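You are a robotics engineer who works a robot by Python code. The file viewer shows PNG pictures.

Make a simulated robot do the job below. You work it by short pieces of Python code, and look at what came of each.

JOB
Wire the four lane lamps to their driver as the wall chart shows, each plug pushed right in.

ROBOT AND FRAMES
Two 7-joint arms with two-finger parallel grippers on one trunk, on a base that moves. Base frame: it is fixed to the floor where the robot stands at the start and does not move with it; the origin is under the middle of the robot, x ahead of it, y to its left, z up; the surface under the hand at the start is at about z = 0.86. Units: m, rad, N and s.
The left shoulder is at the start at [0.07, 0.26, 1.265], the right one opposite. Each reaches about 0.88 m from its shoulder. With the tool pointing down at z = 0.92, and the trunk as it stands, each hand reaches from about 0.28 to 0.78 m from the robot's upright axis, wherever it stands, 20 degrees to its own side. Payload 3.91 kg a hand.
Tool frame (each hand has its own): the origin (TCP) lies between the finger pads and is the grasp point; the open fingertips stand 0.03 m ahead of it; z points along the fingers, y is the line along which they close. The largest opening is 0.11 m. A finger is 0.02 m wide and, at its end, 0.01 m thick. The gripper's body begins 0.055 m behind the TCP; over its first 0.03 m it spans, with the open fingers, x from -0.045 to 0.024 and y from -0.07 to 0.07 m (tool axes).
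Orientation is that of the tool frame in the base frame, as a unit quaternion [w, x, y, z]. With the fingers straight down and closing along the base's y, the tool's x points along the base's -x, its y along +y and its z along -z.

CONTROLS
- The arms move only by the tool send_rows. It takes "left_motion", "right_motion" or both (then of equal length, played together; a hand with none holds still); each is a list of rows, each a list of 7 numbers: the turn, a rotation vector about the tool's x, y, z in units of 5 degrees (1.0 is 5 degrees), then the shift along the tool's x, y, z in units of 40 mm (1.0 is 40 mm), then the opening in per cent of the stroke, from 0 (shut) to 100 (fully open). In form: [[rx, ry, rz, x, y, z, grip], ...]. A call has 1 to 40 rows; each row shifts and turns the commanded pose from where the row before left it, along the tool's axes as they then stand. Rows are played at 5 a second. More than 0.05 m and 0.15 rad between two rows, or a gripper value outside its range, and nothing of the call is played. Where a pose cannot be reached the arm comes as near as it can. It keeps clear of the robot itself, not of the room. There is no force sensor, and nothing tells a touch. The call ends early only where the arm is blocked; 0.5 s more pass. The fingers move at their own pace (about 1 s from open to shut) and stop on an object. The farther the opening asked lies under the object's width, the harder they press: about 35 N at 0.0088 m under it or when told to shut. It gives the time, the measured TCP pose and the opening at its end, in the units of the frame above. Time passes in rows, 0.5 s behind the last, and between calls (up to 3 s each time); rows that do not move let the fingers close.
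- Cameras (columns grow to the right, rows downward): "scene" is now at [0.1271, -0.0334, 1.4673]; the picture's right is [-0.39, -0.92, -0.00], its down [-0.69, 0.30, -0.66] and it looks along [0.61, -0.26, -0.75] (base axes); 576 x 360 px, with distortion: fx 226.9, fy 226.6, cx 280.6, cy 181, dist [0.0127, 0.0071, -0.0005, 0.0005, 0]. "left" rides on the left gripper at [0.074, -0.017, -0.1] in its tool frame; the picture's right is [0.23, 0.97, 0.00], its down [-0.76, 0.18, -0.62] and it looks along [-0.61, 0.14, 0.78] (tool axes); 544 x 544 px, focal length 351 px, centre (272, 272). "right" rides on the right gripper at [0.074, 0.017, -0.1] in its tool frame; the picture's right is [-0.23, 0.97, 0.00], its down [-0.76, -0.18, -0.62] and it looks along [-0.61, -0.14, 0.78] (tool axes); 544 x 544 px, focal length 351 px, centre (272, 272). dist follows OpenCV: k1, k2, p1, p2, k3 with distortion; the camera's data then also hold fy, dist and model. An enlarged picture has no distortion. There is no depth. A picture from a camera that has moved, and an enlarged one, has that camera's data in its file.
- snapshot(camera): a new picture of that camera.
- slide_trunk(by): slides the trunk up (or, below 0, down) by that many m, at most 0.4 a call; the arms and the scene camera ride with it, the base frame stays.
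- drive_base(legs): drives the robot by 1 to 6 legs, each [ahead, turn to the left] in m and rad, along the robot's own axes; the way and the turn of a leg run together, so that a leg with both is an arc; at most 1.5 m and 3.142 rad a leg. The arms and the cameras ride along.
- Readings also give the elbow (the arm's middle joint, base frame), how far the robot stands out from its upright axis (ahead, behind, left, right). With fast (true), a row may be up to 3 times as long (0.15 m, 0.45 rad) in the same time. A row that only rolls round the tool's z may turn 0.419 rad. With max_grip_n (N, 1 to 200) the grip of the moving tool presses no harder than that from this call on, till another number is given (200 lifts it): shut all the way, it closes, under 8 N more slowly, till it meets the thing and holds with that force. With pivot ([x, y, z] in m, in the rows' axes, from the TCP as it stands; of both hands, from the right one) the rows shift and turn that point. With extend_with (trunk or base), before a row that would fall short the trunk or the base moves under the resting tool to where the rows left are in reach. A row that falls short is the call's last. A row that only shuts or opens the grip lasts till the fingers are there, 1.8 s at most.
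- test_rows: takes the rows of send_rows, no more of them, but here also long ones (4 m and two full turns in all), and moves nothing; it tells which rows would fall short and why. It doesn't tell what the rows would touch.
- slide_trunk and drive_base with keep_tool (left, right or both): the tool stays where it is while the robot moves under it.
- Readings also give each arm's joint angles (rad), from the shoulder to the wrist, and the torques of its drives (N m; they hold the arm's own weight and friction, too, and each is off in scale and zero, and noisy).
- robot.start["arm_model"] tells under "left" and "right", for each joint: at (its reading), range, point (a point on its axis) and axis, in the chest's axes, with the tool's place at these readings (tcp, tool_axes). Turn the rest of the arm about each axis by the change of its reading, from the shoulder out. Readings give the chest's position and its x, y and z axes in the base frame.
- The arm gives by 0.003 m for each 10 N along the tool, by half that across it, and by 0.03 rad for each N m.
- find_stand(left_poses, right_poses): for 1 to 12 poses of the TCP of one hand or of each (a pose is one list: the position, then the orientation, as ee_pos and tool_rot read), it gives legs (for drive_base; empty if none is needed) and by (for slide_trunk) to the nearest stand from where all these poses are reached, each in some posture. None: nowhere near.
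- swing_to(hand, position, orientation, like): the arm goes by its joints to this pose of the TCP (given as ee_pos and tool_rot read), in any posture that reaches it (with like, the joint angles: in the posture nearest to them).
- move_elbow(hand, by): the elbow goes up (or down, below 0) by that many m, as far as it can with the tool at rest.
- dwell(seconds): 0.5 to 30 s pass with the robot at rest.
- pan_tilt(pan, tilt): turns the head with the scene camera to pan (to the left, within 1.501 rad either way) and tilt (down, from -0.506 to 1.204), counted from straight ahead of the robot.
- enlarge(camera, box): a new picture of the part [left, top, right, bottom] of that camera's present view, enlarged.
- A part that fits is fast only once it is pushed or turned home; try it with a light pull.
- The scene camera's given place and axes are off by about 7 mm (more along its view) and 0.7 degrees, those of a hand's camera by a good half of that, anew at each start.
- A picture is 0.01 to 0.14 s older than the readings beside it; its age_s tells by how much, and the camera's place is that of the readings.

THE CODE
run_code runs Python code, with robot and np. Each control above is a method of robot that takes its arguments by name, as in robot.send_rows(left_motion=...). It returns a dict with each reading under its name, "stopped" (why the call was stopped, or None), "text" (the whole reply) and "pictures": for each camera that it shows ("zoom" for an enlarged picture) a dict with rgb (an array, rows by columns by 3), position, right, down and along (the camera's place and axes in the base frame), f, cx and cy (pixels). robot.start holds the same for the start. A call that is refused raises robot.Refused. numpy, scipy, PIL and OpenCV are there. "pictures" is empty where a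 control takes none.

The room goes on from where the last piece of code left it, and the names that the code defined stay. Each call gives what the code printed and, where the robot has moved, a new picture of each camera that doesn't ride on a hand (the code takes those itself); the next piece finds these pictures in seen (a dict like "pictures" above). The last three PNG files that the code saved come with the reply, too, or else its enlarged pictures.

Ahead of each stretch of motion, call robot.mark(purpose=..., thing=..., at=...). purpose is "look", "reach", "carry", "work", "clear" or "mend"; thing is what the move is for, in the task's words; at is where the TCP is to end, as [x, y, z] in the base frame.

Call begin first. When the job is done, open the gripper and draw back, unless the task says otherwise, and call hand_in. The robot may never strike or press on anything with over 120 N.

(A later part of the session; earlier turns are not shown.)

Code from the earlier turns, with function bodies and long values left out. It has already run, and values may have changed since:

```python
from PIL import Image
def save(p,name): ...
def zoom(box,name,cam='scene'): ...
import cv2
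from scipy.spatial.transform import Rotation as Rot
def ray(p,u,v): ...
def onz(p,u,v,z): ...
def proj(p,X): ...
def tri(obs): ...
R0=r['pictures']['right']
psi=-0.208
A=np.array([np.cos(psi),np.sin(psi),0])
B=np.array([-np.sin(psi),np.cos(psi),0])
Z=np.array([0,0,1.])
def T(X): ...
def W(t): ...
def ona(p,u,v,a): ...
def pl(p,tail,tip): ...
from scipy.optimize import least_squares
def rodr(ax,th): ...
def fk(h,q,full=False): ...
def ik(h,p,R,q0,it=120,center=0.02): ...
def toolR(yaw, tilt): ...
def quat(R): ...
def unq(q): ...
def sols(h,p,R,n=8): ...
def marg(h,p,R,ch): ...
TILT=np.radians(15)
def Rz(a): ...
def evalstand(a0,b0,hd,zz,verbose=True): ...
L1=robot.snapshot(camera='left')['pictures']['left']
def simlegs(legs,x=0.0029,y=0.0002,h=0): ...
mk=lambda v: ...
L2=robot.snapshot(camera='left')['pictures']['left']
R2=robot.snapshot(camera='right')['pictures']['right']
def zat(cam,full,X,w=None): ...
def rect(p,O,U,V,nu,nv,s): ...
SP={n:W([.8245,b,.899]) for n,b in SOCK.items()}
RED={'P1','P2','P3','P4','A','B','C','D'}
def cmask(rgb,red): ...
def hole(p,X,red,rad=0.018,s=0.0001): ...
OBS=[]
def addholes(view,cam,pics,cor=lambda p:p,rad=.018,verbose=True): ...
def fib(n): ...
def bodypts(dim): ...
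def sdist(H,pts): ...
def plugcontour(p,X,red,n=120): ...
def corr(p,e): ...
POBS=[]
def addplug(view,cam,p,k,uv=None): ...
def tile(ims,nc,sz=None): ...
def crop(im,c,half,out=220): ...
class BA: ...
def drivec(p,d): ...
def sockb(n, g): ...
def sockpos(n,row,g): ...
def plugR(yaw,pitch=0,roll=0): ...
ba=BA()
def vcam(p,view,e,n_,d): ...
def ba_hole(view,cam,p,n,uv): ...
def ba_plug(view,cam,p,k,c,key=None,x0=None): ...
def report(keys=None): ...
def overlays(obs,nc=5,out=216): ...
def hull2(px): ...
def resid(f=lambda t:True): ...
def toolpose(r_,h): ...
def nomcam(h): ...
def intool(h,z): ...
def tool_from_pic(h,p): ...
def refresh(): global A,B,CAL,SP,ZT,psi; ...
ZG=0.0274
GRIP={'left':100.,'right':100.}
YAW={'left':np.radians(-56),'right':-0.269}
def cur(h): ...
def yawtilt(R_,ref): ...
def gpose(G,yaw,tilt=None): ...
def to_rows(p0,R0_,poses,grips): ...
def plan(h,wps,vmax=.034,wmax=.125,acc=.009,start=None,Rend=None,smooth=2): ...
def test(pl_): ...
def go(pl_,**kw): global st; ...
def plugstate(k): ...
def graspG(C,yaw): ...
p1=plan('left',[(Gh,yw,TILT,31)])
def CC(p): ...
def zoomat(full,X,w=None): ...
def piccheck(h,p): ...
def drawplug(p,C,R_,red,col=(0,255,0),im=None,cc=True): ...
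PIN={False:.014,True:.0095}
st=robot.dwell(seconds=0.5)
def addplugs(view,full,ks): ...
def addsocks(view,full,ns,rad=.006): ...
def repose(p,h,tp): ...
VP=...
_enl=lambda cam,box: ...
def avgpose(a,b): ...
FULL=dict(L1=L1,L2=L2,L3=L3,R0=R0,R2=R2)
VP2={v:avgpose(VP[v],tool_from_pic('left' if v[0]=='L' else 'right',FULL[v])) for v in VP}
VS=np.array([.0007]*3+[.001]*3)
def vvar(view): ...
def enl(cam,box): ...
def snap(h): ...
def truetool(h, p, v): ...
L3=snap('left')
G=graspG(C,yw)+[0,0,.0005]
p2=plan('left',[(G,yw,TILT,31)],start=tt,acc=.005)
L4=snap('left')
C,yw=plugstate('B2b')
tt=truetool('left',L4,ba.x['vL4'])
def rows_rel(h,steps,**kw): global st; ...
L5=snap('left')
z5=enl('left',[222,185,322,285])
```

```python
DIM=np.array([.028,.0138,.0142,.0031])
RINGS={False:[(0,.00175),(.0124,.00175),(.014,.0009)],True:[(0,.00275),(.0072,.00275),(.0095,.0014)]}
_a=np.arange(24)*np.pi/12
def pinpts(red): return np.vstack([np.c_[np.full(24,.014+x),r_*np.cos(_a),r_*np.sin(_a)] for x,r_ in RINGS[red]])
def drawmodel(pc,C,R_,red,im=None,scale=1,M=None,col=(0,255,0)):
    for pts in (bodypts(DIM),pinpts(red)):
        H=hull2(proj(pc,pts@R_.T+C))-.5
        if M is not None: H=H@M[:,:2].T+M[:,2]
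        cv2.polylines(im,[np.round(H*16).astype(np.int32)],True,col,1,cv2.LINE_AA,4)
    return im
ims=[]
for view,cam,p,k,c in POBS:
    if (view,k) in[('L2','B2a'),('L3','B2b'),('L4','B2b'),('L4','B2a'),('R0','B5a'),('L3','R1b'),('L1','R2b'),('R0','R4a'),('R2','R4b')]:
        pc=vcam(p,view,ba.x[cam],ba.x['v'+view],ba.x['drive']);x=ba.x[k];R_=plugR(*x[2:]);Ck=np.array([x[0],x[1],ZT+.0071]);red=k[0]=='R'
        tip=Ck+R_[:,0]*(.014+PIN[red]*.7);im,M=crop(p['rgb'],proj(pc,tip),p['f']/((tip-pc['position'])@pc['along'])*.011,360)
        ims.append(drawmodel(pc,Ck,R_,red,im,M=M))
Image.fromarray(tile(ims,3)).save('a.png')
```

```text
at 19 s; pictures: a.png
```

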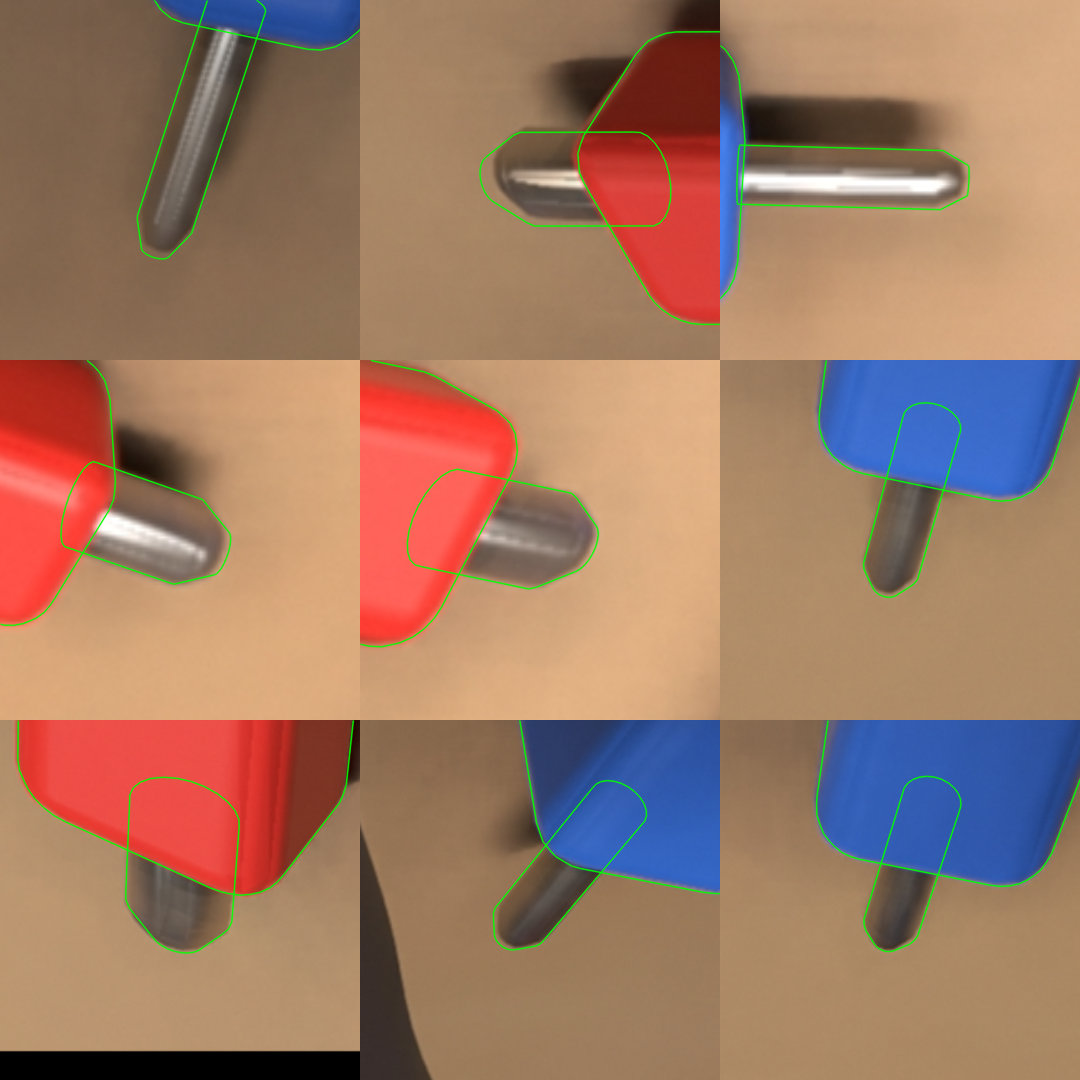

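```python
BOOT=np.vstack([np.c_[np.full(24,x),r_*np.cos(_a),r_*np.sin(_a)] for x,r_ in[(-.014,.0045),(-.025,.003),(-.06,.003)]])
def samp(H,step):
    P_=np.vstack([H,H[:1]]);s=np.r_[0,np.cumsum(np.linalg.norm(np.diff(P_,axis=0),axis=1))];t=np.arange(0,s[-1],step)
    g=lambda t:np.c_[np.interp(t%s[-1],s,P_[:,0]),np.interp(t%s[-1],s,P_[:,1])]
    p_=g(t);d=g(t+2)-g(t-2);n=np.c_[d[:,1],-d[:,0]];n/=np.linalg.norm(n,axis=1)[:,None]
    return p_,n*np.sign(np.mean(np.sum(n*(p_-H.mean(0)),1)))
def edgefit(pc,C0,R0_,red,sig,occ=(),search=(14,7,4),usepin=True,init=None):
    f=cv2.GaussianBlur(pc['rgb'].astype(np.float32),(0,0),1.0)
    ch=(f[...,0]-1.5*f[...,1]) if red else (f[...,2]-1.0*f[...,0]); ch=ch/(f.max(2)+25)
    bp=bodypts(DIM);pp=pinpts(red);sig=np.array(sig,float);x=np.zeros(6)
    if init is not None: x=np.r_[R0_.T@(init[0]-C0),Rot.from_matrix(R0_.T@init[1]).as_rotvec()]
    pose=lambda x:(C0+R0_@x[:3],R0_@Rot.from_rotvec(x[3:]).as_matrix())
    hl=lambda pts,x:hull2(proj(pc,pts@pose(x)[1].T+pose(x)[0]))
    scale=pc['f']/((C0-pc['position'])@pc['along'])/1000
    Hh,Ww=ch.shape
    for sr in search:
        Hb=hl(bp,x);Hp=hl(pp,x);Ht=hl(BOOT,x);E=[]
        for H,isp in((Hb,0),(Hp,1)):
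            if isp and not usepin: E.append(np.zeros((0,2)));continue
            p_,n=samp(H,(0.3 if isp else 0.6)*scale);ok=(p_[:,0]>sr)&(p_[:,1]>sr)&(p_[:,0]<Ww-sr)&(p_[:,1]<Hh-sr)
            for O in occ: ok&=sdist(O,p_)>0.45*scale
            ok&=(sdist(Hb,p_)>0.3*scale+sr*.5) if isp else (sdist(Ht,p_)>.4*scale)
            p_=p_[ok];n=n[ok];s_=min(sr,7) if isp else sr;t=np.arange(-s_,s_+.01,.5)
            if len(p_)==0: E.append(np.zeros((0,2)));continue
            Q=(p_[:,None]+n[:,None]*t[None,:,None]-.5).astype(np.float32)
            if isp:
                pr_=cv2.remap(f,Q[...,0],Q[...,1],cv2.INTER_LINEAR);g=np.linalg.norm(np.gradient(pr_,axis=1),axis=2);thr=1.0
            else:
                pr_=cv2.remap(ch,Q[...,0],Q[...,1],cv2.INTER_LINEAR);g=-np.gradient(pr_,axis=1);thr=.008
            gw=g*np.exp(-.5*(t/(s_*.9))**2);i=gw.argmax(1);good=(g[np.arange(len(i)),i]>thr)&(i>0)&(i<len(t)-1)
            E.append((p_+n*t[i][:,None])[good])
        def rf(x):
            r1=sdist(hl(bp,x),E[0])/(.09*scale)*.45 if len(E[0]) else []
            r2=sdist(hl(pp,x),E[1])/(.09*scale)*.45 if len(E[1]) else []
            return np.r_[r1,r2]
        def tot(y):
            r_=rf(y*sig);c=1.0 if sr<10 else 3.;return np.r_[np.sign(r_)*c*np.sqrt(np.log1p((r_/c)**2)),y]
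        o=least_squares(tot,x/sig,diff_step=None,max_nfev=15);x=o.x*sig
    cov=np.linalg.inv(o.jac.T@o.jac)*np.outer(sig,sig)
    return dict(C=pose(x)[0],R=pose(x)[1],x=x,E=E,sd=np.sqrt(np.diag(cov)),rms=float(np.sqrt(np.mean(rf(x)**2))*.2),n=(len(E[0]),len(E[1])))
def showfit(pc,ft,red,gain=1.3):
    im=np.clip(pc['rgb']*gain,0,255).astype(np.uint8);drawmodel(pc,ft['C'],ft['R'],red,im)
    for e in ft['E']:
        for u,v in e: cv2.circle(im,(int(u),int(v)),1,(255,255,0),-1)
    return im
def fingerocc(h,pc,w):
    s=-1 if h=='left' else 1
    pts=np.array([[x,s*y,z] for x in(-.0105,.0105) for y in(w/2,w/2+.014) for z in(-.03,.0302)])
    return [hull2(proj(pc,pts))]
HBOX=dict(left=[222,190,313,281],right=[231,190,322,281])
def inhand(h,red,C0,R0_,sig=(.0006,.0004,.0003,.01,.012,.01),init=None,z=None):
    z=z or enl(h,HBOX[h]);pc=corr(intool(h,z),CAL[h])
    ft=edgefit(pc,C0,R0_,red,sig,fingerocc(h,pc,.014),init=init)
    ft['tip']=ft['C']+ft['R'][:,0]*(.014+PIN[red]);ft['im']=showfit(pc,ft,red);ft['pc']=pc
    print('in hand: C',np.round(ft['C']*1e3,2),'tip',np.round(ft['tip']*1e3,2),'d',np.round(ft['x']*1e3,2),'sd',np.round(ft['sd']*1e3,2),'rms',round(ft['rms'],2),ft['n'])
    return ft
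addplugs('L5',L5,['B2a','R1a']);addplugs('L4',L4,['R1a']) if False else None
ba.solve(5,free=['vL5']);resid(lambda t:t[0]=='L5')
t5=truetool('left',L5,ba.x['vL5']);print('moved',T(t5[0]-tt[0])*1e3,Rot.from_matrix(tt[1].T@t5[1]).as_rotvec()*1e3)
C0=t5[1].T@(C-t5[0]);R0h=t5[1].T@plugR(yw);print(C0)
H0=inhand('left',False,C0,R0h);Image.fromarray(H0['im']).resize((816,816)).save('a.png')
```

```text
{('L5', 'B2a'): 1.0, ('L5', 'R1a'): 26.1}
moved [-0.6686 -0.7774 -1.7662] [-3.1553 -0.3255 -3.1978]
[-0.0028  0.001   0.0272]
in hand: C [-2.82  0.36 27.09] tip [-29.87  -0.14  34.33] d [  0.    -0.6    0.09  -2.71   0.2  -14.92] sd [0.26 0.06 0.24 8.48 6.23 2.91] rms 0.11 (47, 17)
at 19 s; pictures: a.png
```

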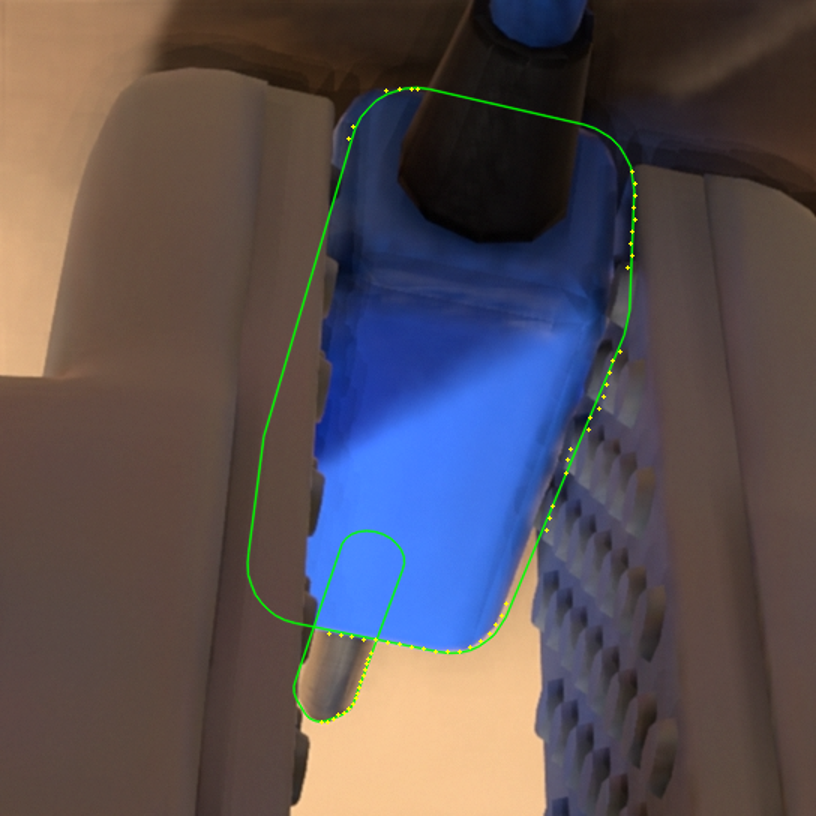

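```python
ba.blocks=[b for b in ba.blocks if b[2]!=('L5','R1a')]
def fingerocc(h,pc,w):
    return [hull2(proj(pc,np.array([[x,s*y,z] for x in(-.0105,.0105) for y in(w/2,w/2+.014) for z in(-.03,.0302)]))) for s in(-1,1)]
def centred(C0,R0h):
    # the pads centre the plug and square it to the fingers
    C0=C0.copy();C0[1]=0;ex=R0h[:,0].copy();ex[1]=0;ex/=np.linalg.norm(ex);ey=np.array([0,1.,0]);return C0,np.stack([ex,ey,np.cross(ex,ey)],1)
SIGH=(.0008,.0003,.0003,.006,.015,.005)
H0=inhand('left',False,*centred(C0,R0h),sig=SIGH)
def insertpose(n,Hh,gap):
    Rp=plugR(psi);_,Rh=centred(Hh['C'],Hh['R']);R_=Rp@Rh.T;return SP[n]-A*gap-R_@Hh['tip'],R_
def carryplan(h,n,Hh,start,yawend,gap=.010,lift=.03,via=None,**kw):
    pe,Re=insertpose(n,Hh,gap);Ge=pe+Re[:,2]*ZG;ye,te=yawtilt(Re,yawend)
    G0=start[0]+start[1][:,2]*ZG;y0,t0=yawtilt(start[1],YAW[h]);Gb=Ge-A*.012+[0,0,.002];top=Ge[2]+lift
    mix=lambda u,z:np.r_[(G0+(Gb-G0)*u)[:2],z]
    w=[(G0+[0,0,.018],y0,t0,0,.015)]
    w+=via(G0,y0,Gb,ye,top,te) if via else [(mix(.2,top-.008),y0+(ye-y0)*.22,te,0),(mix(.7,top)-A*.012,y0+(ye-y0)*.85,te,0)]
    w+=[(Gb,ye,te,0,.02),(Ge,ye,te,0,.008)]
    return plan(h,w,start=start,Rend=Re,**dict(dict(vmax=.026,acc=.007),**kw))
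p3=carryplan('left','SEND',H0,t5,psi,lift=.02);test(p3)
print(np.array([T(p_+R_[:,2]*ZG) for p_,R_ in p3['poses']]))
robot.mark(purpose='carry',thing='blue plug to DRIVER SEND',at=p3['poses'][-1][0].tolist())
go(p3)
L6=snap('left');save(L6,'l.png')
H1=inhand('left',False,H0['C'],H0['R'],sig=SIGH);Image.fromarray(H1['im']).resize((816,816)).save('a.png')
```

```text
in hand: C [-2.99 -0.18 27.21] tip [-30.04  -0.09  34.44] d [ 0.19 -0.18  0.02 -0.05  0.02  3.5 ] sd [0.27 0.08 0.24 5.8  6.37 3.42] rms 0.06 (28, 17)
14 rows; every row is in reach
[[ 0.698   0.081   0.8718]
 [ 0.698   0.081   0.8818]
 [ 0.6997  0.0784  0.8948]
 [ 0.7092  0.0638  0.9093]
 [ 0.7183  0.0465  0.9154]
 [ 0.7244  0.0316  0.9181]
 [ 0.7303  0.0165  0.92  ]
 [ 0.7382 -0.0011  0.9211]
 [ 0.7476 -0.0175  0.9196]
 [ 0.7583 -0.0321  0.9133]
 [ 0.7703 -0.0432  0.9062]
 [ 0.7791 -0.0466  0.9029]
 [ 0.7866 -0.0467  0.9016]
 [ 0.79   -0.0464  0.9012]]
left t 22.5 err mm [-0.86  1.45 -1.96] mrad [ 0.5  4.8 -2.9] open 0.0128 q [1.405, 0.126, -1.883, 1.342, -1.133, -0.332, 2.838]
in hand: C [-3.09 -0.16 27.09] tip [-30.07  -0.1   34.58] d [ 0.06  0.02  0.14 -0.92  9.87 -1.22] sd [0.28 0.08 0.25 5.83 6.52 3.56] rms 0.07 (26, 17)
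at 23 s; pictures: scene, l.png, a.png
```

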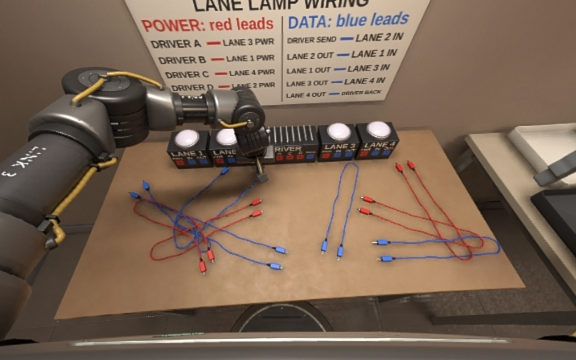

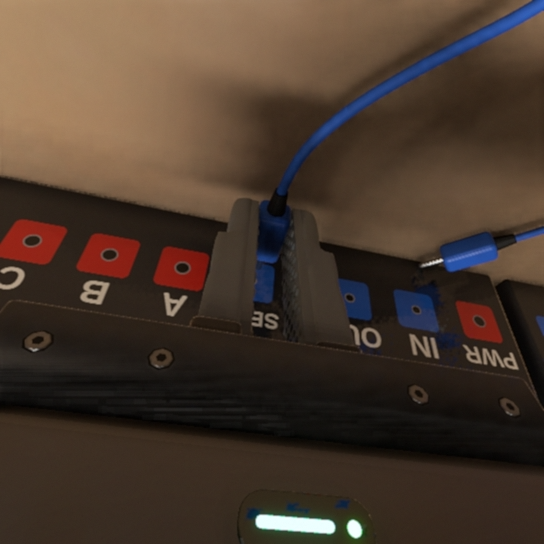

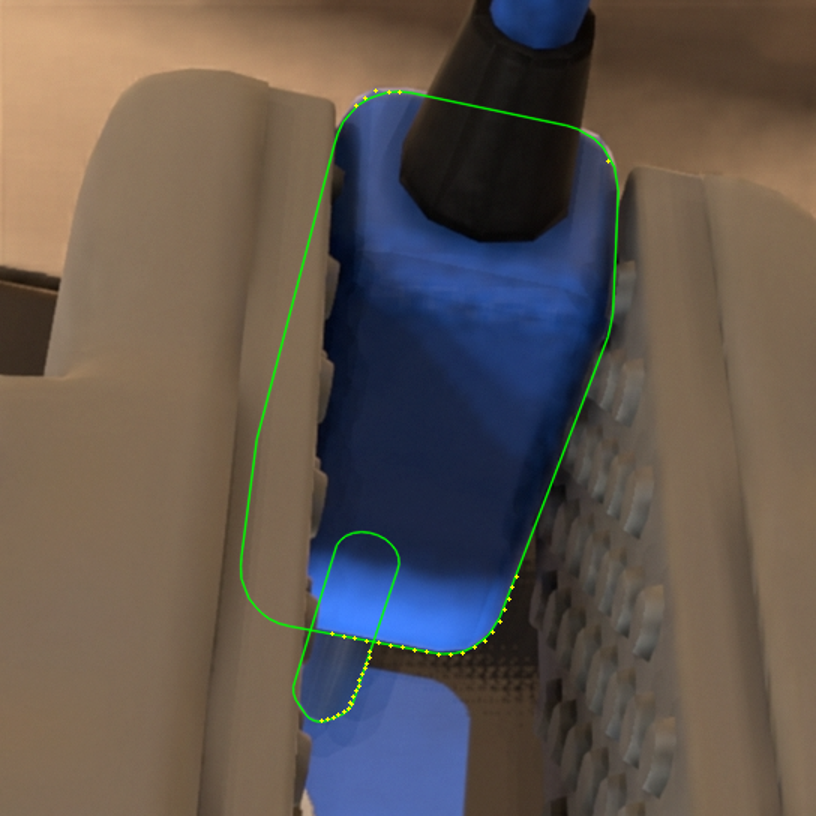

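```python
addsocks('L6',L6,['C','B','A','I2','P2','O2'])
print(ba.solve(6));report();report(['vL6','vL5','vL4']);resid(lambda t:t[0]=='L6');refresh()
H1=inhand('left',False,H0['C'],H0['R'],sig=SIGH)
t6=truetool('left',L6,ba.x['vL6'])
def offs(n,tp,Hh):
    d=T(tp[0]+tp[1]@Hh['tip']-SP[n]);ax=T(tp[1]@Hh['R'][:,0]);print('tip - hole (a,b,z) mm',np.round(d*1e3,2),'yaw,pitch deg',np.round(np.degrees([ax[1],ax[2]]),2));return d
offs('SEND',t6,H1);print('true - cmd',T(t6[0]-p3['poses'][-1][0])*1e3)
S6=snap('scene');zz=[enl('scene',[115,140,307,260]),enl('scene',[125,190,317,310])]
Image.fromarray(tile([z['rgb'] for z in zz],1)).save('a.png')
```

```text
L6 {'C': ([1.0, 0.6], 49), 'B': ([1.0, 0.7], 49), 'A': ([0.9, 0.7], 49), 'I2': ([0.5, 0.9], 28), 'P2': ([0.3, 0.9], 50), 'O2': ([0.6, 0.8], 28)}
675.4222613156635
scene [-5.13 -5.99 15.82  3.27  2.76  5.97] +- [0.88 1.28 1.27 1.47 0.92 0.97]
left [ 0.38 -0.77 -6.52 -2.66 -1.85 -0.6 ] +- [0.24 0.42 1.07 1.01 1.12 0.8 ]
right [-2.1   2.54  9.1  -7.03  1.86  0.62] +- [0.31 0.47 1.01 1.52 1.63 1.22]
drive [ 0.01 -0.15 -0.29] +- [0.38 0.41 0.4 ]
row [ 783.52 -309.49  901.32 -213.29] +- [0.64 0.53 0.91 1.11]
g [ 40.    36.   185.01 320.01] +- [0.01 0.01 0.09 0.15]
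zt [861.35] +- [0.91]
dimB [27.88 13.61 14.3   3.24] +- [0.07 0.04 0.1  0.08]
dimR [27.78 13.69 14.2   3.05] +- [0.1  0.06 0.13 0.12]
vL6 [ 0.3   0.34  0.09 -0.22  0.13  0.63] +- [0.48 0.36 0.36 0.96 0.81 0.6 ]
vL5 [-0.19  0.71 -0.15 -0.23 -0.08  0.12] +- [0.36 0.33 0.43 0.97 0.97 0.99]
vL4 [ 0.01  0.55 -0.88 -0.17  0.04  0.1 ] +- [0.34 0.32 0.33 0.97 0.95 0.82]
{('L6', 'C'): 0.0, ('L6', 'B'): 0.1, ('L6', 'A'): 0.2, ('L6', 'I2'): 0.1, ('L6', 'P2'): 0.0, ('L6', 'O2'): 0.1}
in hand: C [-3.08 -0.17 27.16] tip [-30.03  -0.08  34.76] d [ 0.08  0.02  0.08 -0.63 13.82 -0.41] sd [0.28 0.08 0.25 5.84 6.56 3.66] rms 0.06 (26, 16)
tip - hole (a,b,z) mm [-9.85  1.31 -0.54] yaw,pitch deg [ 0.25 -0.99]
true - cmd [ 0.5735  0.9452 -0.9119]
at 23 s; pictures: a.png
```

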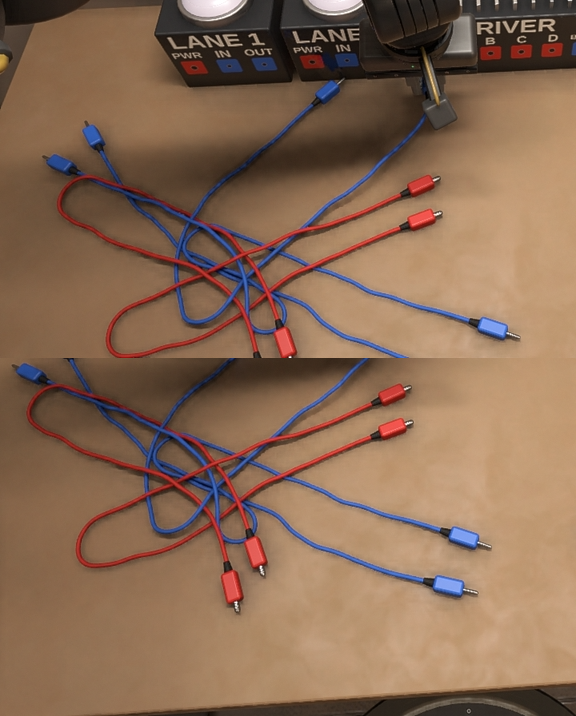

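```python
robot.mark(purpose='work',thing='push blue plug into DRIVER SEND',at=insertpose('SEND',H1,-.014)[0].tolist())
d=offs('SEND',t6,H1)
rows_rel('left',[(W([.003,-d[1]*.6,-d[2]*.6]),0),(W([.003,-d[1]*.4,-d[2]*.4]),0),(W([-d[0]-.008,0,0]),0)])
def locate(h,names,full=None,verbose=True):
    """tool pose from the socket holes seen in a fresh picture"""
    full=full or snap(h);pc=CC(full);obs=[]
    for n in names:
        u,v=proj(pc,SP[n])
        if not(8<u<536 and 8<v<400): continue
        z=zoomat(full,SP[n]);r_=hole(CC(z),SP[n],n in RED,.006)
        if r_ is not None and ((46<r_[2]<54) if n in RED else (24<r_[2]<32)): obs.append((n,z,r_[0]))
    def rf(y):
        return np.concatenate([(proj(corr(z,CAL[h]+y*VS),SP[n])-uv)/.7 for n,z,uv in obs]+[y])
    o=least_squares(rf,np.zeros(6),loss='soft_l1');v=o.x*VS
    if verbose: print('holes',[n for n,_,_ in obs],'res',np.round(np.abs(o.fun[:-6]).max(),1) if obs else None,'v',np.round(v*1e3,1))
    return truetool(h,full,v),full,obs
def near(n,k=8): return sorted([m for m in SP if m!=n],key=lambda m:np.linalg.norm(SP[m]-SP[n]))[:k]
t7,L7,ob7=locate('left',near('SEND'))
H2=inhand('left',False,H0['C'],H0['R'],sig=SIGH);offs('SEND',t7,H2);print('moved',T(t7[0]-t6[0])*1e3)
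def holeov(Hh,tp,n):
    im=Hh['im'].copy();r_=.0032 if n in RED else .0022
    ring=SP[n]+r_*(np.cos(_a)[:,None]*B+np.sin(_a)[:,None]*Z)
    cv2.polylines(im,[np.round((proj(Hh['pc'],(ring-tp[0])@tp[1])-.5)*16).astype(np.int32)],True,(255,0,255),1,cv2.LINE_AA,4);return im
Image.fromarray(holeov(H2,t7,'SEND')).resize((816,816)).save('a.png')
```

```text
tip - hole (a,b,z) mm [-9.85  1.31 -0.54] yaw,pitch deg [ 0.25 -0.99]
left t 23.4 moved [ 8.54 -1.63  2.7 ] open 0.0128 stopped None tq [20.87, -0.96, 4.4, 0.28, 0.36, -0.15, 0.02]
holes ['A', 'O2', 'B', 'I2', 'C', 'P2'] res 0.3 v [-0.  -0.1  0.5 -0.1  0.2  0.9]
in hand: C [-3.1  -0.19 27.29] tip [-30.09  -0.06  34.74] d [ 0.13 -0.01 -0.04 -0.57  8.17  1.11] sd [0.27 0.08 0.25 5.8  6.41 3.37] rms 0.05 (27, 17)
tip - hole (a,b,z) mm [-1.43  0.28  0.27] yaw,pitch deg [ 0.31 -0.57]
moved [ 8.3223 -1.0249  0.7058]
at 24 s; pictures: scene, a.png
```

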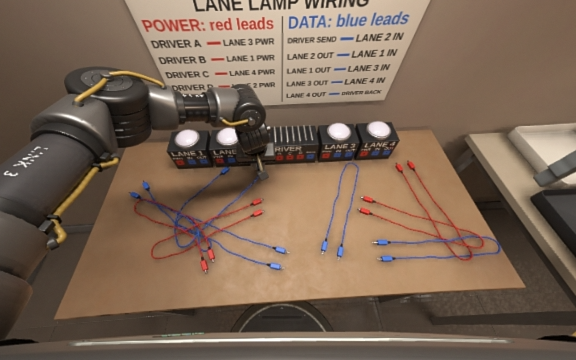

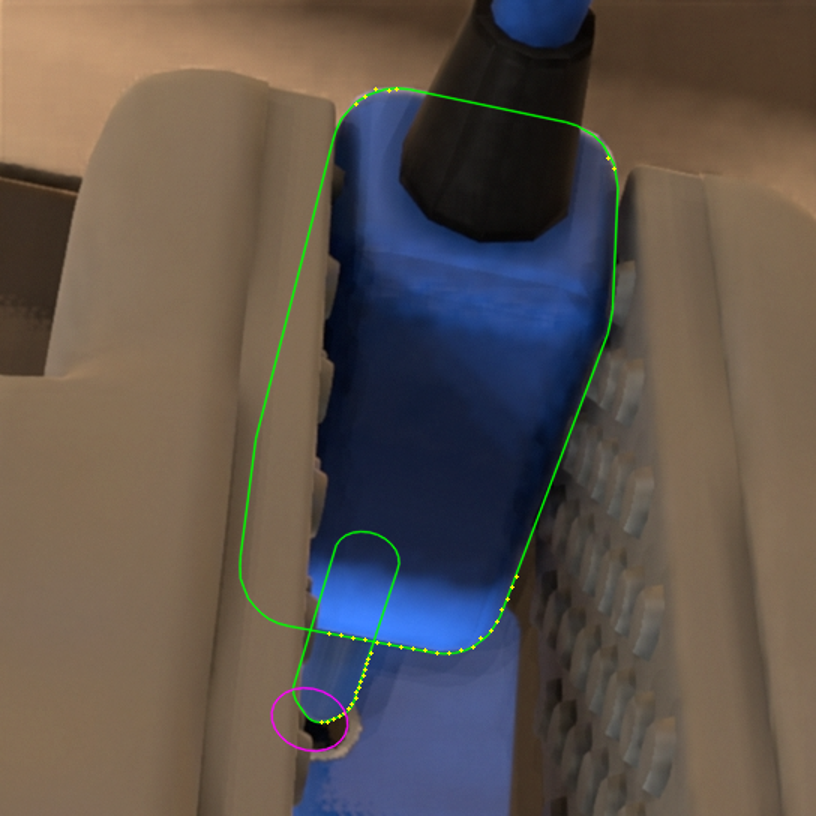

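```python
rows_rel('left',[(W([.002,-.00025,-.00025]),0),(W([.002,0,0]),0),(W([.0015,0,0]),0)])
t8,L8,_=locate('left',near('SEND'))
def inhand2(h,red,Hh):
    z=enl(h,HBOX[h]);pc=corr(intool(h,z),CAL[h])
    ft=edgefit(pc,Hh['C'],Hh['R'],red,(.0015,.0003,.0002,.004,.004,.004),fingerocc(h,pc,.014),usepin=False,search=(10,5))
    ft['tip']=ft['C']+ft['R'][:,0]*(.014+PIN[red]);ft['im']=showfit(pc,ft,red);ft['pc']=pc
    print('slip',np.round(ft['x']*1e3,2),'rms',round(ft['rms'],2),ft['n']);return ft
H3=inhand2('left',False,H2);offs('SEND',t8,H3);print('moved',T(t8[0]-t7[0])*1e3)
Image.fromarray(holeov(H3,t8,'SEND')).resize((816,816)).save('a.png')
```

```text
left t 24.4 moved [ 4.46 -0.26 -1.3 ] open 0.0128 stopped None tq [21.07, -0.74, 4.54, -0.8, 0.61, -0.49, 0.05]
holes ['A', 'O2', 'B', 'I2', 'C', 'P2'] res 0.3 v [ 0.5  0.6  0.1 -0.2 -0.4  1.6]
slip [ 0.03 -0.12  0.    0.18 -0.28  0.42] rms 0.08 (27, 0)
tip - hole (a,b,z) mm [ 3.28 -0.22  0.13] yaw,pitch deg [ 0.36 -0.67]
moved [ 4.7354 -0.421  -0.0739]
at 25 s; pictures: scene, a.png
```

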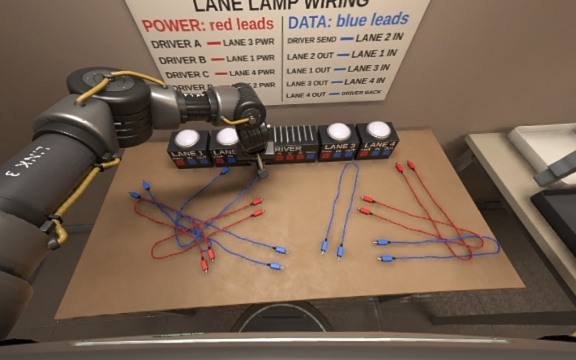

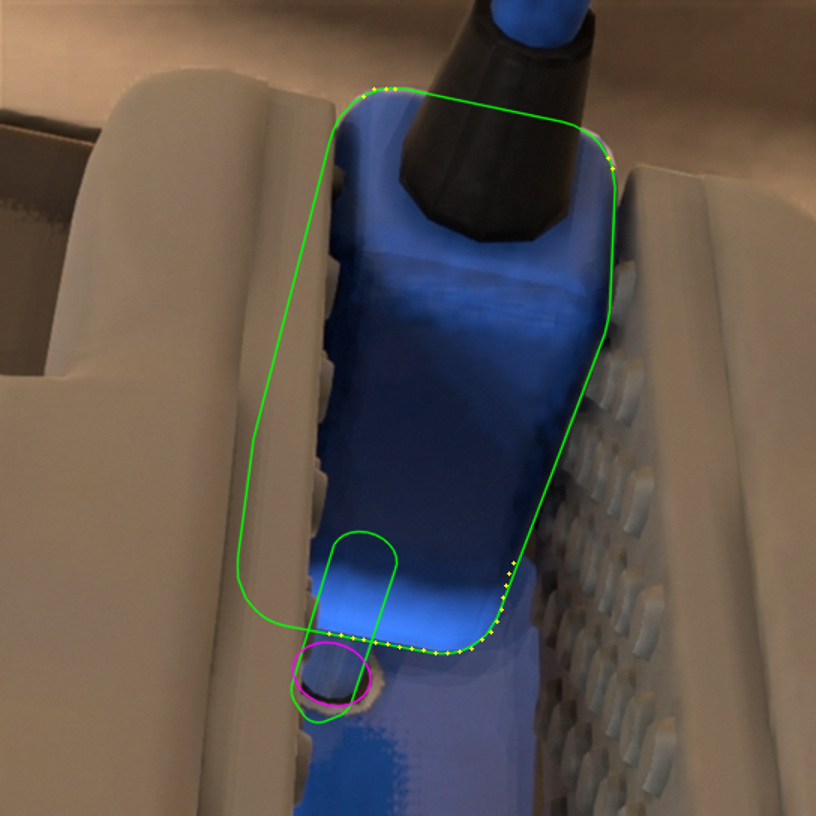

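```python
rows_rel('left',[(W([x,0,0]),0) for x in(.002,.003,.003,.002,.0012,.0008)])
t9,L9,_=locate('left',near('SEND'))
H4=inhand2('left',False,H2);offs('SEND',t9,H4);print('moved',T(t9[0]-t8[0])*1e3)
Image.fromarray(holeov(H4,t9,'SEND')).resize((816,816)).save('a.png')
def force(h,tq0,tq1):
    q=np.array(st[h+'_joint angles']);p_,R_,J,_=fk(h,q,True);Rc=np.array(st['chest axes']).T
    F=np.linalg.lstsq(J[:3].T*np.array([.4,.4,.6,.6,1,1,1])[:,None],(np.array(tq1)-tq0)*np.array([.4,.4,.6,.6,1,1,1]),rcond=None)[0];return T(Rc@F)
tqf=[20.87,-0.96,4.4,0.28,0.36,-0.15,0.02]
print('force',force('left',tqf,st['left_joint torques']))
```

```text
left t 25.9 moved [ 7.44 -0.33  0.9 ] open 0.0128 stopped None tq [24.17, 3.21, 4.6, -5.11, 1.48, -2.37, 0.03]
holes ['A', 'O2', 'B', 'I2', 'C', 'P2'] res 0.4 v [ 0.2 -0.2  0.4 -0.1  1.4  0.3]
slip [ 0.02 -0.13  0.02  0.52 -0.61  0.21] rms 0.09 (27, 0)
tip - hole (a,b,z) mm [ 9.79 -0.2   0.15] yaw,pitch deg [ 0.27 -1.12]
moved [6.7288 0.0729 0.306 ]
force [15.7255  0.6212 -4.9634]
at 26 s; pictures: scene, a.png
```

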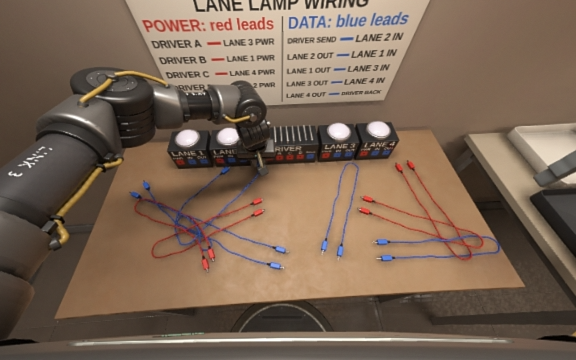

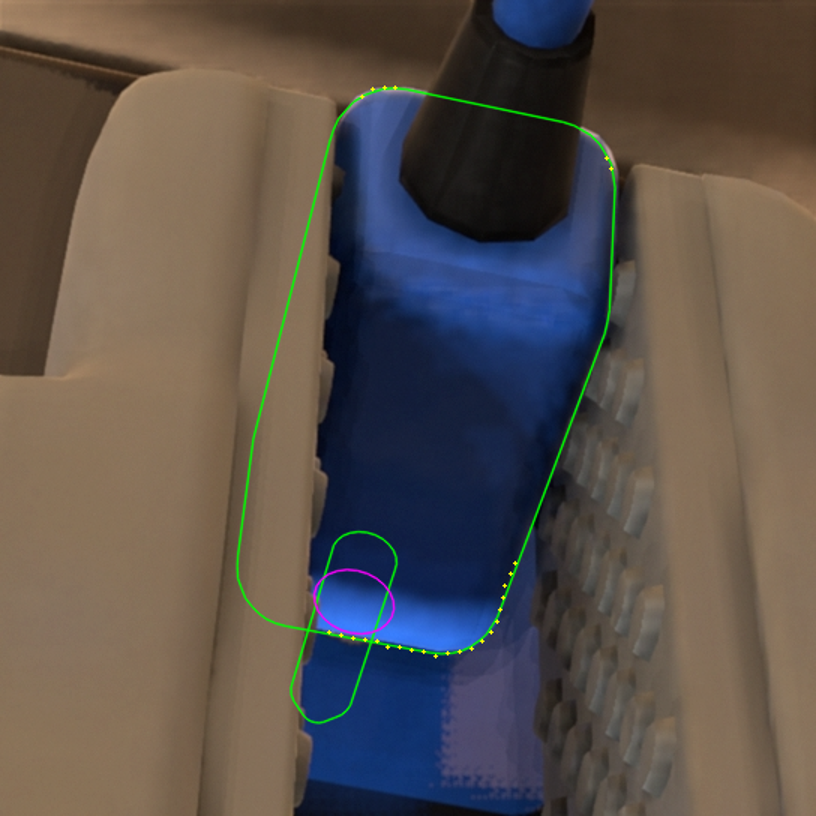

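```python
rows_rel('left',[(W([x,0,0]),0) for x in(.0015,.0015,.001)])
t10,L10,_=locate('left',near('SEND'))
H5=inhand2('left',False,H2);offs('SEND',t10,H5);print('moved',T(t10[0]-t9[0])*1e3)
Image.fromarray(holeov(H5,t10,'SEND')).resize((816,816)).save('a.png')
print('force',force('left',tqf,st['left_joint torques']))
```

```text
left t 26.8 moved [ 4.66  0.7  -1.8 ] open 0.0128 stopped None tq [24.65, 1.29, 4.41, -4.53, 1.87, -2.62, 0.11]
holes ['A', 'O2', 'B', 'I2', 'C', 'P2'] res 0.3 v [ 0.4  1.1 -0.8 -0.2  0.1  0.3]
slip [ 0.06 -0.02  0.05  0.07 -1.07  1.  ] rms 0.11 (26, 0)
tip - hole (a,b,z) mm [14.06 -0.07  0.17] yaw,pitch deg [ 0.3 -1.1]
moved [ 4.2311  0.0062 -0.0269]
force [15.9941 -0.9829 -5.1618]
at 27 s; pictures: scene, a.png
```

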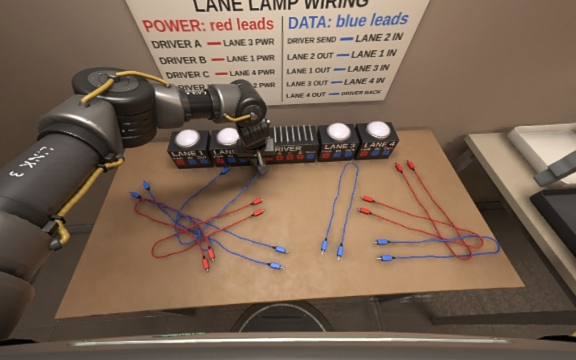

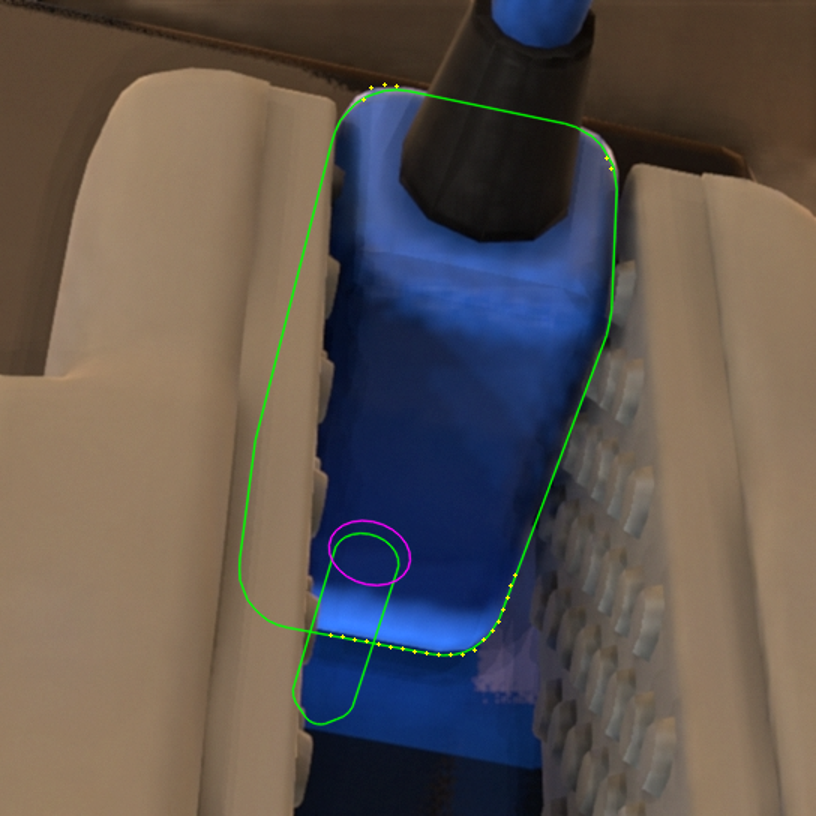

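```python
rows_rel('left',[(W([x,0,0]),0) for x in(.001,.0005)])
t11,L11,_=locate('left',near('SEND'));H6=inhand2('left',False,H2);offs('SEND',t11,H6);print('force',force('left',tqf,st['left_joint torques']))
robot.mark(purpose='work',thing='light pull on the plug in DRIVER SEND',at=t11[0].tolist())
rows_rel('left',[(W([-x,0,0]),0) for x in(.003,.003,.002,.0012)])
t12,L12,_=locate('left',near('SEND'));H7=inhand2('left',False,H2);offs('SEND',t12,H7);print('force',force('left',tqf,st['left_joint torques']))
save(L12,'l.png')
```

```text
left t 27.2 moved [0. 0. 0.] open 0.0128 stopped None tq [26.54, 3.48, 5.2, -4.61, 1.74, -3.03, 0.15]
holes ['A', 'O2', 'B', 'I2', 'C', 'P2'] res 0.3 v [ 0.4  1.1 -0.8 -0.2 -0.1  0.9]
slip [ 0.06 -0.03  0.05  0.08 -1.02  0.88] rms 0.11 (26, 0)
tip - hole (a,b,z) mm [14.08 -0.1   0.14] yaw,pitch deg [ 0.22 -1.2 ]
force [16.3471  0.7897 -1.1185]
left t 28.4 moved [-0.31  0.03 -0.4 ] open 0.0128 stopped None tq [19.78, -1.19, 4.0, 0.82, 0.11, 0.23, 0.05]
holes ['A', 'O2', 'B', 'I2', 'C', 'P2'] res 0.2 v [-0.1  0.5 -0.5 -0.1  0.2 -0.4]
slip [ 0.03 -0.03  0.06 -0.06 -1.2   1.35] rms 0.1 (26, 0)
tip - hole (a,b,z) mm [14.03 -0.05  0.29] yaw,pitch deg [ 0.36 -0.34]
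force [-1.989   0.279  -0.6093]
at 29 s; pictures: scene, l.png
```

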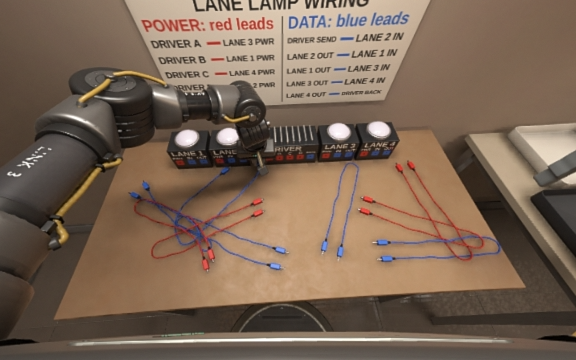

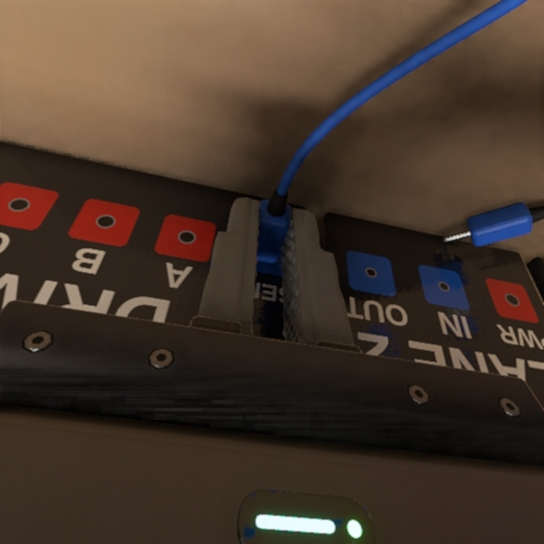

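```python
def viewpic(z,h,tp):
    """zoom picture with the camera placed by a fitted tool pose"""
    return corr(repose(dict(z),h,tp),CAL[h])
def fitplug(pc,C0,yaw,red,sigz=.0003,occ=()):
    """plug lying on the table; coarse by colour outline, then by edges"""
    c=plugcontour(pc,C0,red);bp=bodypts(DIM)
    if c is None: print('no outline');return None
    sc=pc['f']/((C0-pc['position'])@pc['along'])/1000
    for O in occ: c=c[sdist(O,c)>.5*sc]
    Cc=onz(pc,*hull2(c).mean(0),ZT+.0071) if not len(occ) else C0
    rf=lambda x:sdist(hull2(proj(pc,bp@plugR(x[2]/30).T+[x[0]/1e3,x[1]/1e3,ZT+.0071])),c)/sc
    o=least_squares(rf,[Cc[0]*1e3,Cc[1]*1e3,yaw*30],loss='soft_l1',f_scale=.3,diff_step=1e-7);x=o.x
    ft=edgefit(pc,np.array([x[0]/1e3,x[1]/1e3,ZT+.0071]),plugR(x[2]/30),red,(.002,.002,sigz,.01,.01,.04),occ,search=(6,4) if sc>4 else (3,))
    e=Rot.from_matrix(ft['R']).as_euler('ZYX');ft['yaw']=e[0]+2*np.pi*np.round((yaw-e[0])/(2*np.pi))
    im=showfit(pc,ft,red);ft['im']=crop(im,proj(pc,ft['C']+ft['R'][:,0]*.004),sc*30,360)[0]
    print('plug',np.round(T(ft['C'])*1e3,1),'h',round((ft['C'][2]-ZT)*1e3,1),'yaw',round(np.degrees(ft['yaw']-psi),1),'pitch,roll',np.round(np.degrees(e[1:]),1),'rms',round(ft['rms'],2),ft['n'],'coarse rms',round(float(np.sqrt(np.mean(o.fun**2))),2))
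    return ft
z=viewpic(enl('left',[435,170,544,279]),'left',t12);Cg=onz(z,(500-435)*5,(224-170)*5,ZT+.007)
f=fitplug(z,Cg,psi+np.radians(-50),False);Image.fromarray(f['im']).save('a.png')
print(T(SP['I2']),T(f['C']+f['R'][:,0]*.028))
zz=enl('scene',[180,125,276,185]);save(zz,'b.png')
```

```text
plug [811.5  75.8 868.4] h 7.0 yaw -47.2 pitch,roll [-0. -0.] rms 0.12 (140, 83) coarse rms 0.12
[0.8313 0.0484 0.9013] [0.8305 0.0553 0.8684]
at 29 s; pictures: a.png, b.png
```

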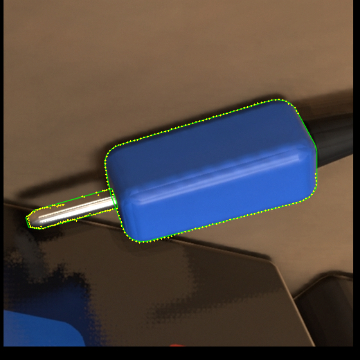

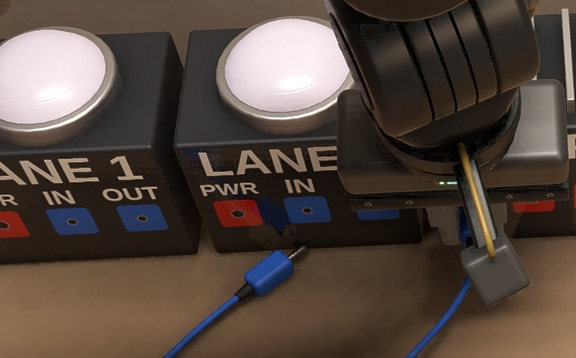

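```python
zc_=CC(zz);print([T(onz(zc_,u,v,ZT+.003)) for u,v in[(238,296),(220,311),(200,327),(182,342),(165,357)]],T(onz(zc_,270,272,ZT+.007)))
B2a=f
def release_plan(h,start,wps,opening=22,**kw):
    G0=start[0]+start[1][:,2]*ZG;y0,t0=yawtilt(start[1],YAW[h]);GRIP[h]=opening
    p_=plan(h,[(G0-start[1][:,2]*.022,y0,t0,opening,.018)]+wps,start=start,**kw)
    p_['rows']=[[0,0,0,0,0,0,float(opening)]]+p_['rows'];return p_
Gc=W([.762,.129,ZT+.0045]);yc=psi+np.radians(-38);tc=np.radians(15)
Gh=Gc-toolR(yc,tc)[:,2]*.035
p4=release_plan('left',(t12[0]-A*.0015,t12[1]),[(W([.785,.0,.937]),psi-.12,TILT,22),(W([.755,.11,.925]),yc+.05,TILT,22),(Gh,yc,tc,22,.015)]);test(p4)
print(np.array([T(p_+R_[:,2]*ZG) for p_,R_ in p4['poses']]))
robot.mark(purpose='mend',thing='blue lead whose free plug slid against lane 2',at=gpose(Gc,yc,tc)[0].tolist())
go(p4)
t13,L13,_=locate('left',['P2','I2','O2','O1','I1','A','B']);save(L13,'l.png')
z=viewpic(enl('left',[210,100,350,240]),'left',t13);save(z,'a.png')
```

```text
[array([0.7991, 0.0946, 0.8644]), array([0.7891, 0.1042, 0.8644]), array([0.7785, 0.1148, 0.8644]), array([0.7688, 0.1241, 0.8644]), array([0.7591, 0.1327, 0.8644])] [0.8125 0.076  0.8684]
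13 rows; every row is in reach
[[ 0.8116 -0.0468  0.9061]
 [ 0.8081 -0.0468  0.9196]
 [ 0.8006 -0.0379  0.9296]
 [ 0.7879 -0.0085  0.9365]
 [ 0.7785  0.0211  0.9366]
 [ 0.771   0.0467  0.9351]
 [ 0.7645  0.0708  0.9325]
 [ 0.7583  0.0953  0.9284]
 [ 0.7546  0.1123  0.9242]
 [ 0.754   0.1233  0.9144]
 [ 0.7546  0.1317  0.9035]
 [ 0.7549  0.1346  0.8997]]
left t 32.0 err mm [-1.87  0.12 -0.43] mrad [ 1.4  6.2 -4.4] open 0.0238 q [1.454, 0.684, -1.991, 1.721, -0.85, -0.258, 1.932]
holes ['P2', 'I1'] res 0.3 v [-0.5  0.5 -0.8 -0.  -0.2  0.5]
at 32 s; pictures: scene, l.png, a.png
```

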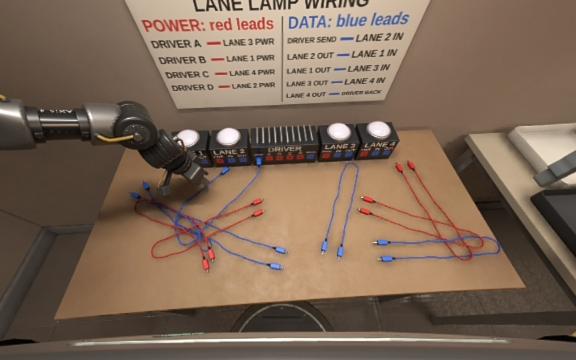

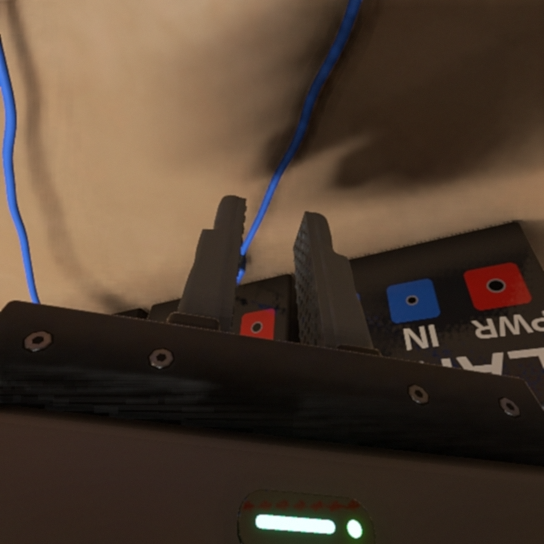

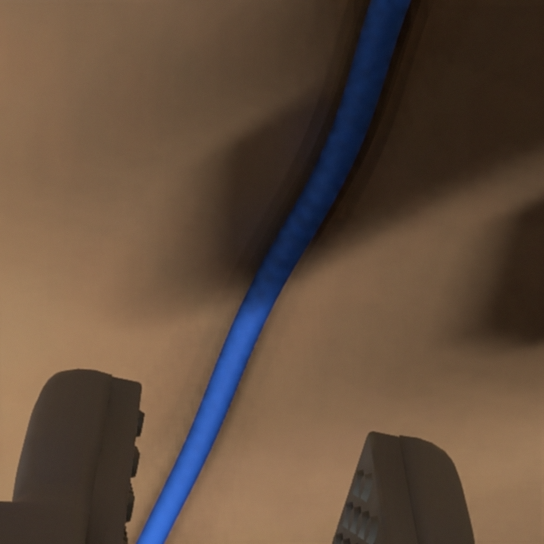

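```python
cp=np.array([T(onz(z,u,v,ZT+.0035)) for u,v in[(390,0),(340,150),(300,228),(262,300),(238,345),(208,420),(170,510)]]);print(cp)
ac=.763;Gc=W([ac,np.interp(ac,cp[:,0],cp[:,1]),ZT+.0058]);print(T(Gc))
p5=plan('left',[(Gc,yc,tc,22)],start=t13,acc=.005);p5['rows']+=[[0,0,0,0,0,0,0.]];p5['grip']=0
go(p5)
L14=snap('left');save(enl('left',[215,150,335,270]),'a.png')
```

```text
[[0.724  0.1645 0.8649]
 [0.7381 0.1532 0.8649]
 [0.746  0.1448 0.8649]
 [0.754  0.1361 0.8649]
 [0.7594 0.1301 0.8649]
 [0.7699 0.1205 0.8649]
 [0.7841 0.107  0.8649]]
[0.763  0.1268 0.8672]
left t 34.3 err mm [ 1.41 -0.86 -1.12] mrad [ 5.3 -6.3  2.3] open 0.0027 q [1.381, 0.628, -2.009, 1.602, -0.764, -0.251, 1.866]
at 34 s; pictures: scene, a.png
```

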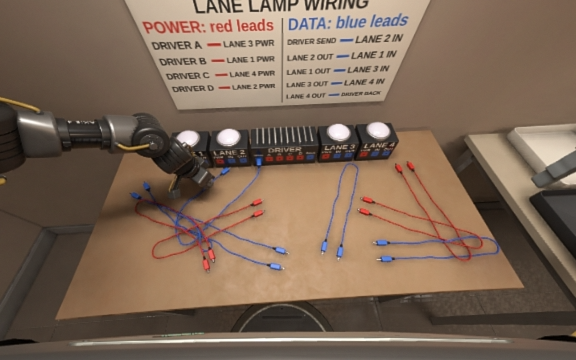

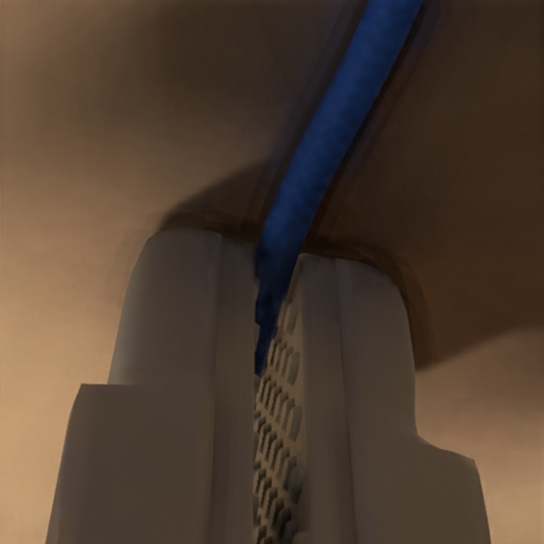

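```python
yd=psi+np.radians(-22)
p6=plan('left',[(W([.75,.133,ZT+.010]),yc+.04,tc,0,.014),(W([.703,.145,ZT+.009]),yd,tc,0,.014)],start=p5['poses'][-1],acc=.006)
robot.mark(purpose='mend',thing='draw the blue plug back from lane 2',at=p6['poses'][-1][0].tolist())
go(p6)
L15=snap('left');save(L15,'l.png');zz=enl('scene',[165,135,261,195]);save(zz,'a.png')
```

```text
left t 36.2 err mm [ 1.22 -0.44  0.98] mrad [ 3.7 -5.9  0.4] open 0.0027 q [1.34, 0.724, -1.974, 1.857, -0.853, -0.49, 2.241]
at 36 s; pictures: scene, l.png, a.png
```

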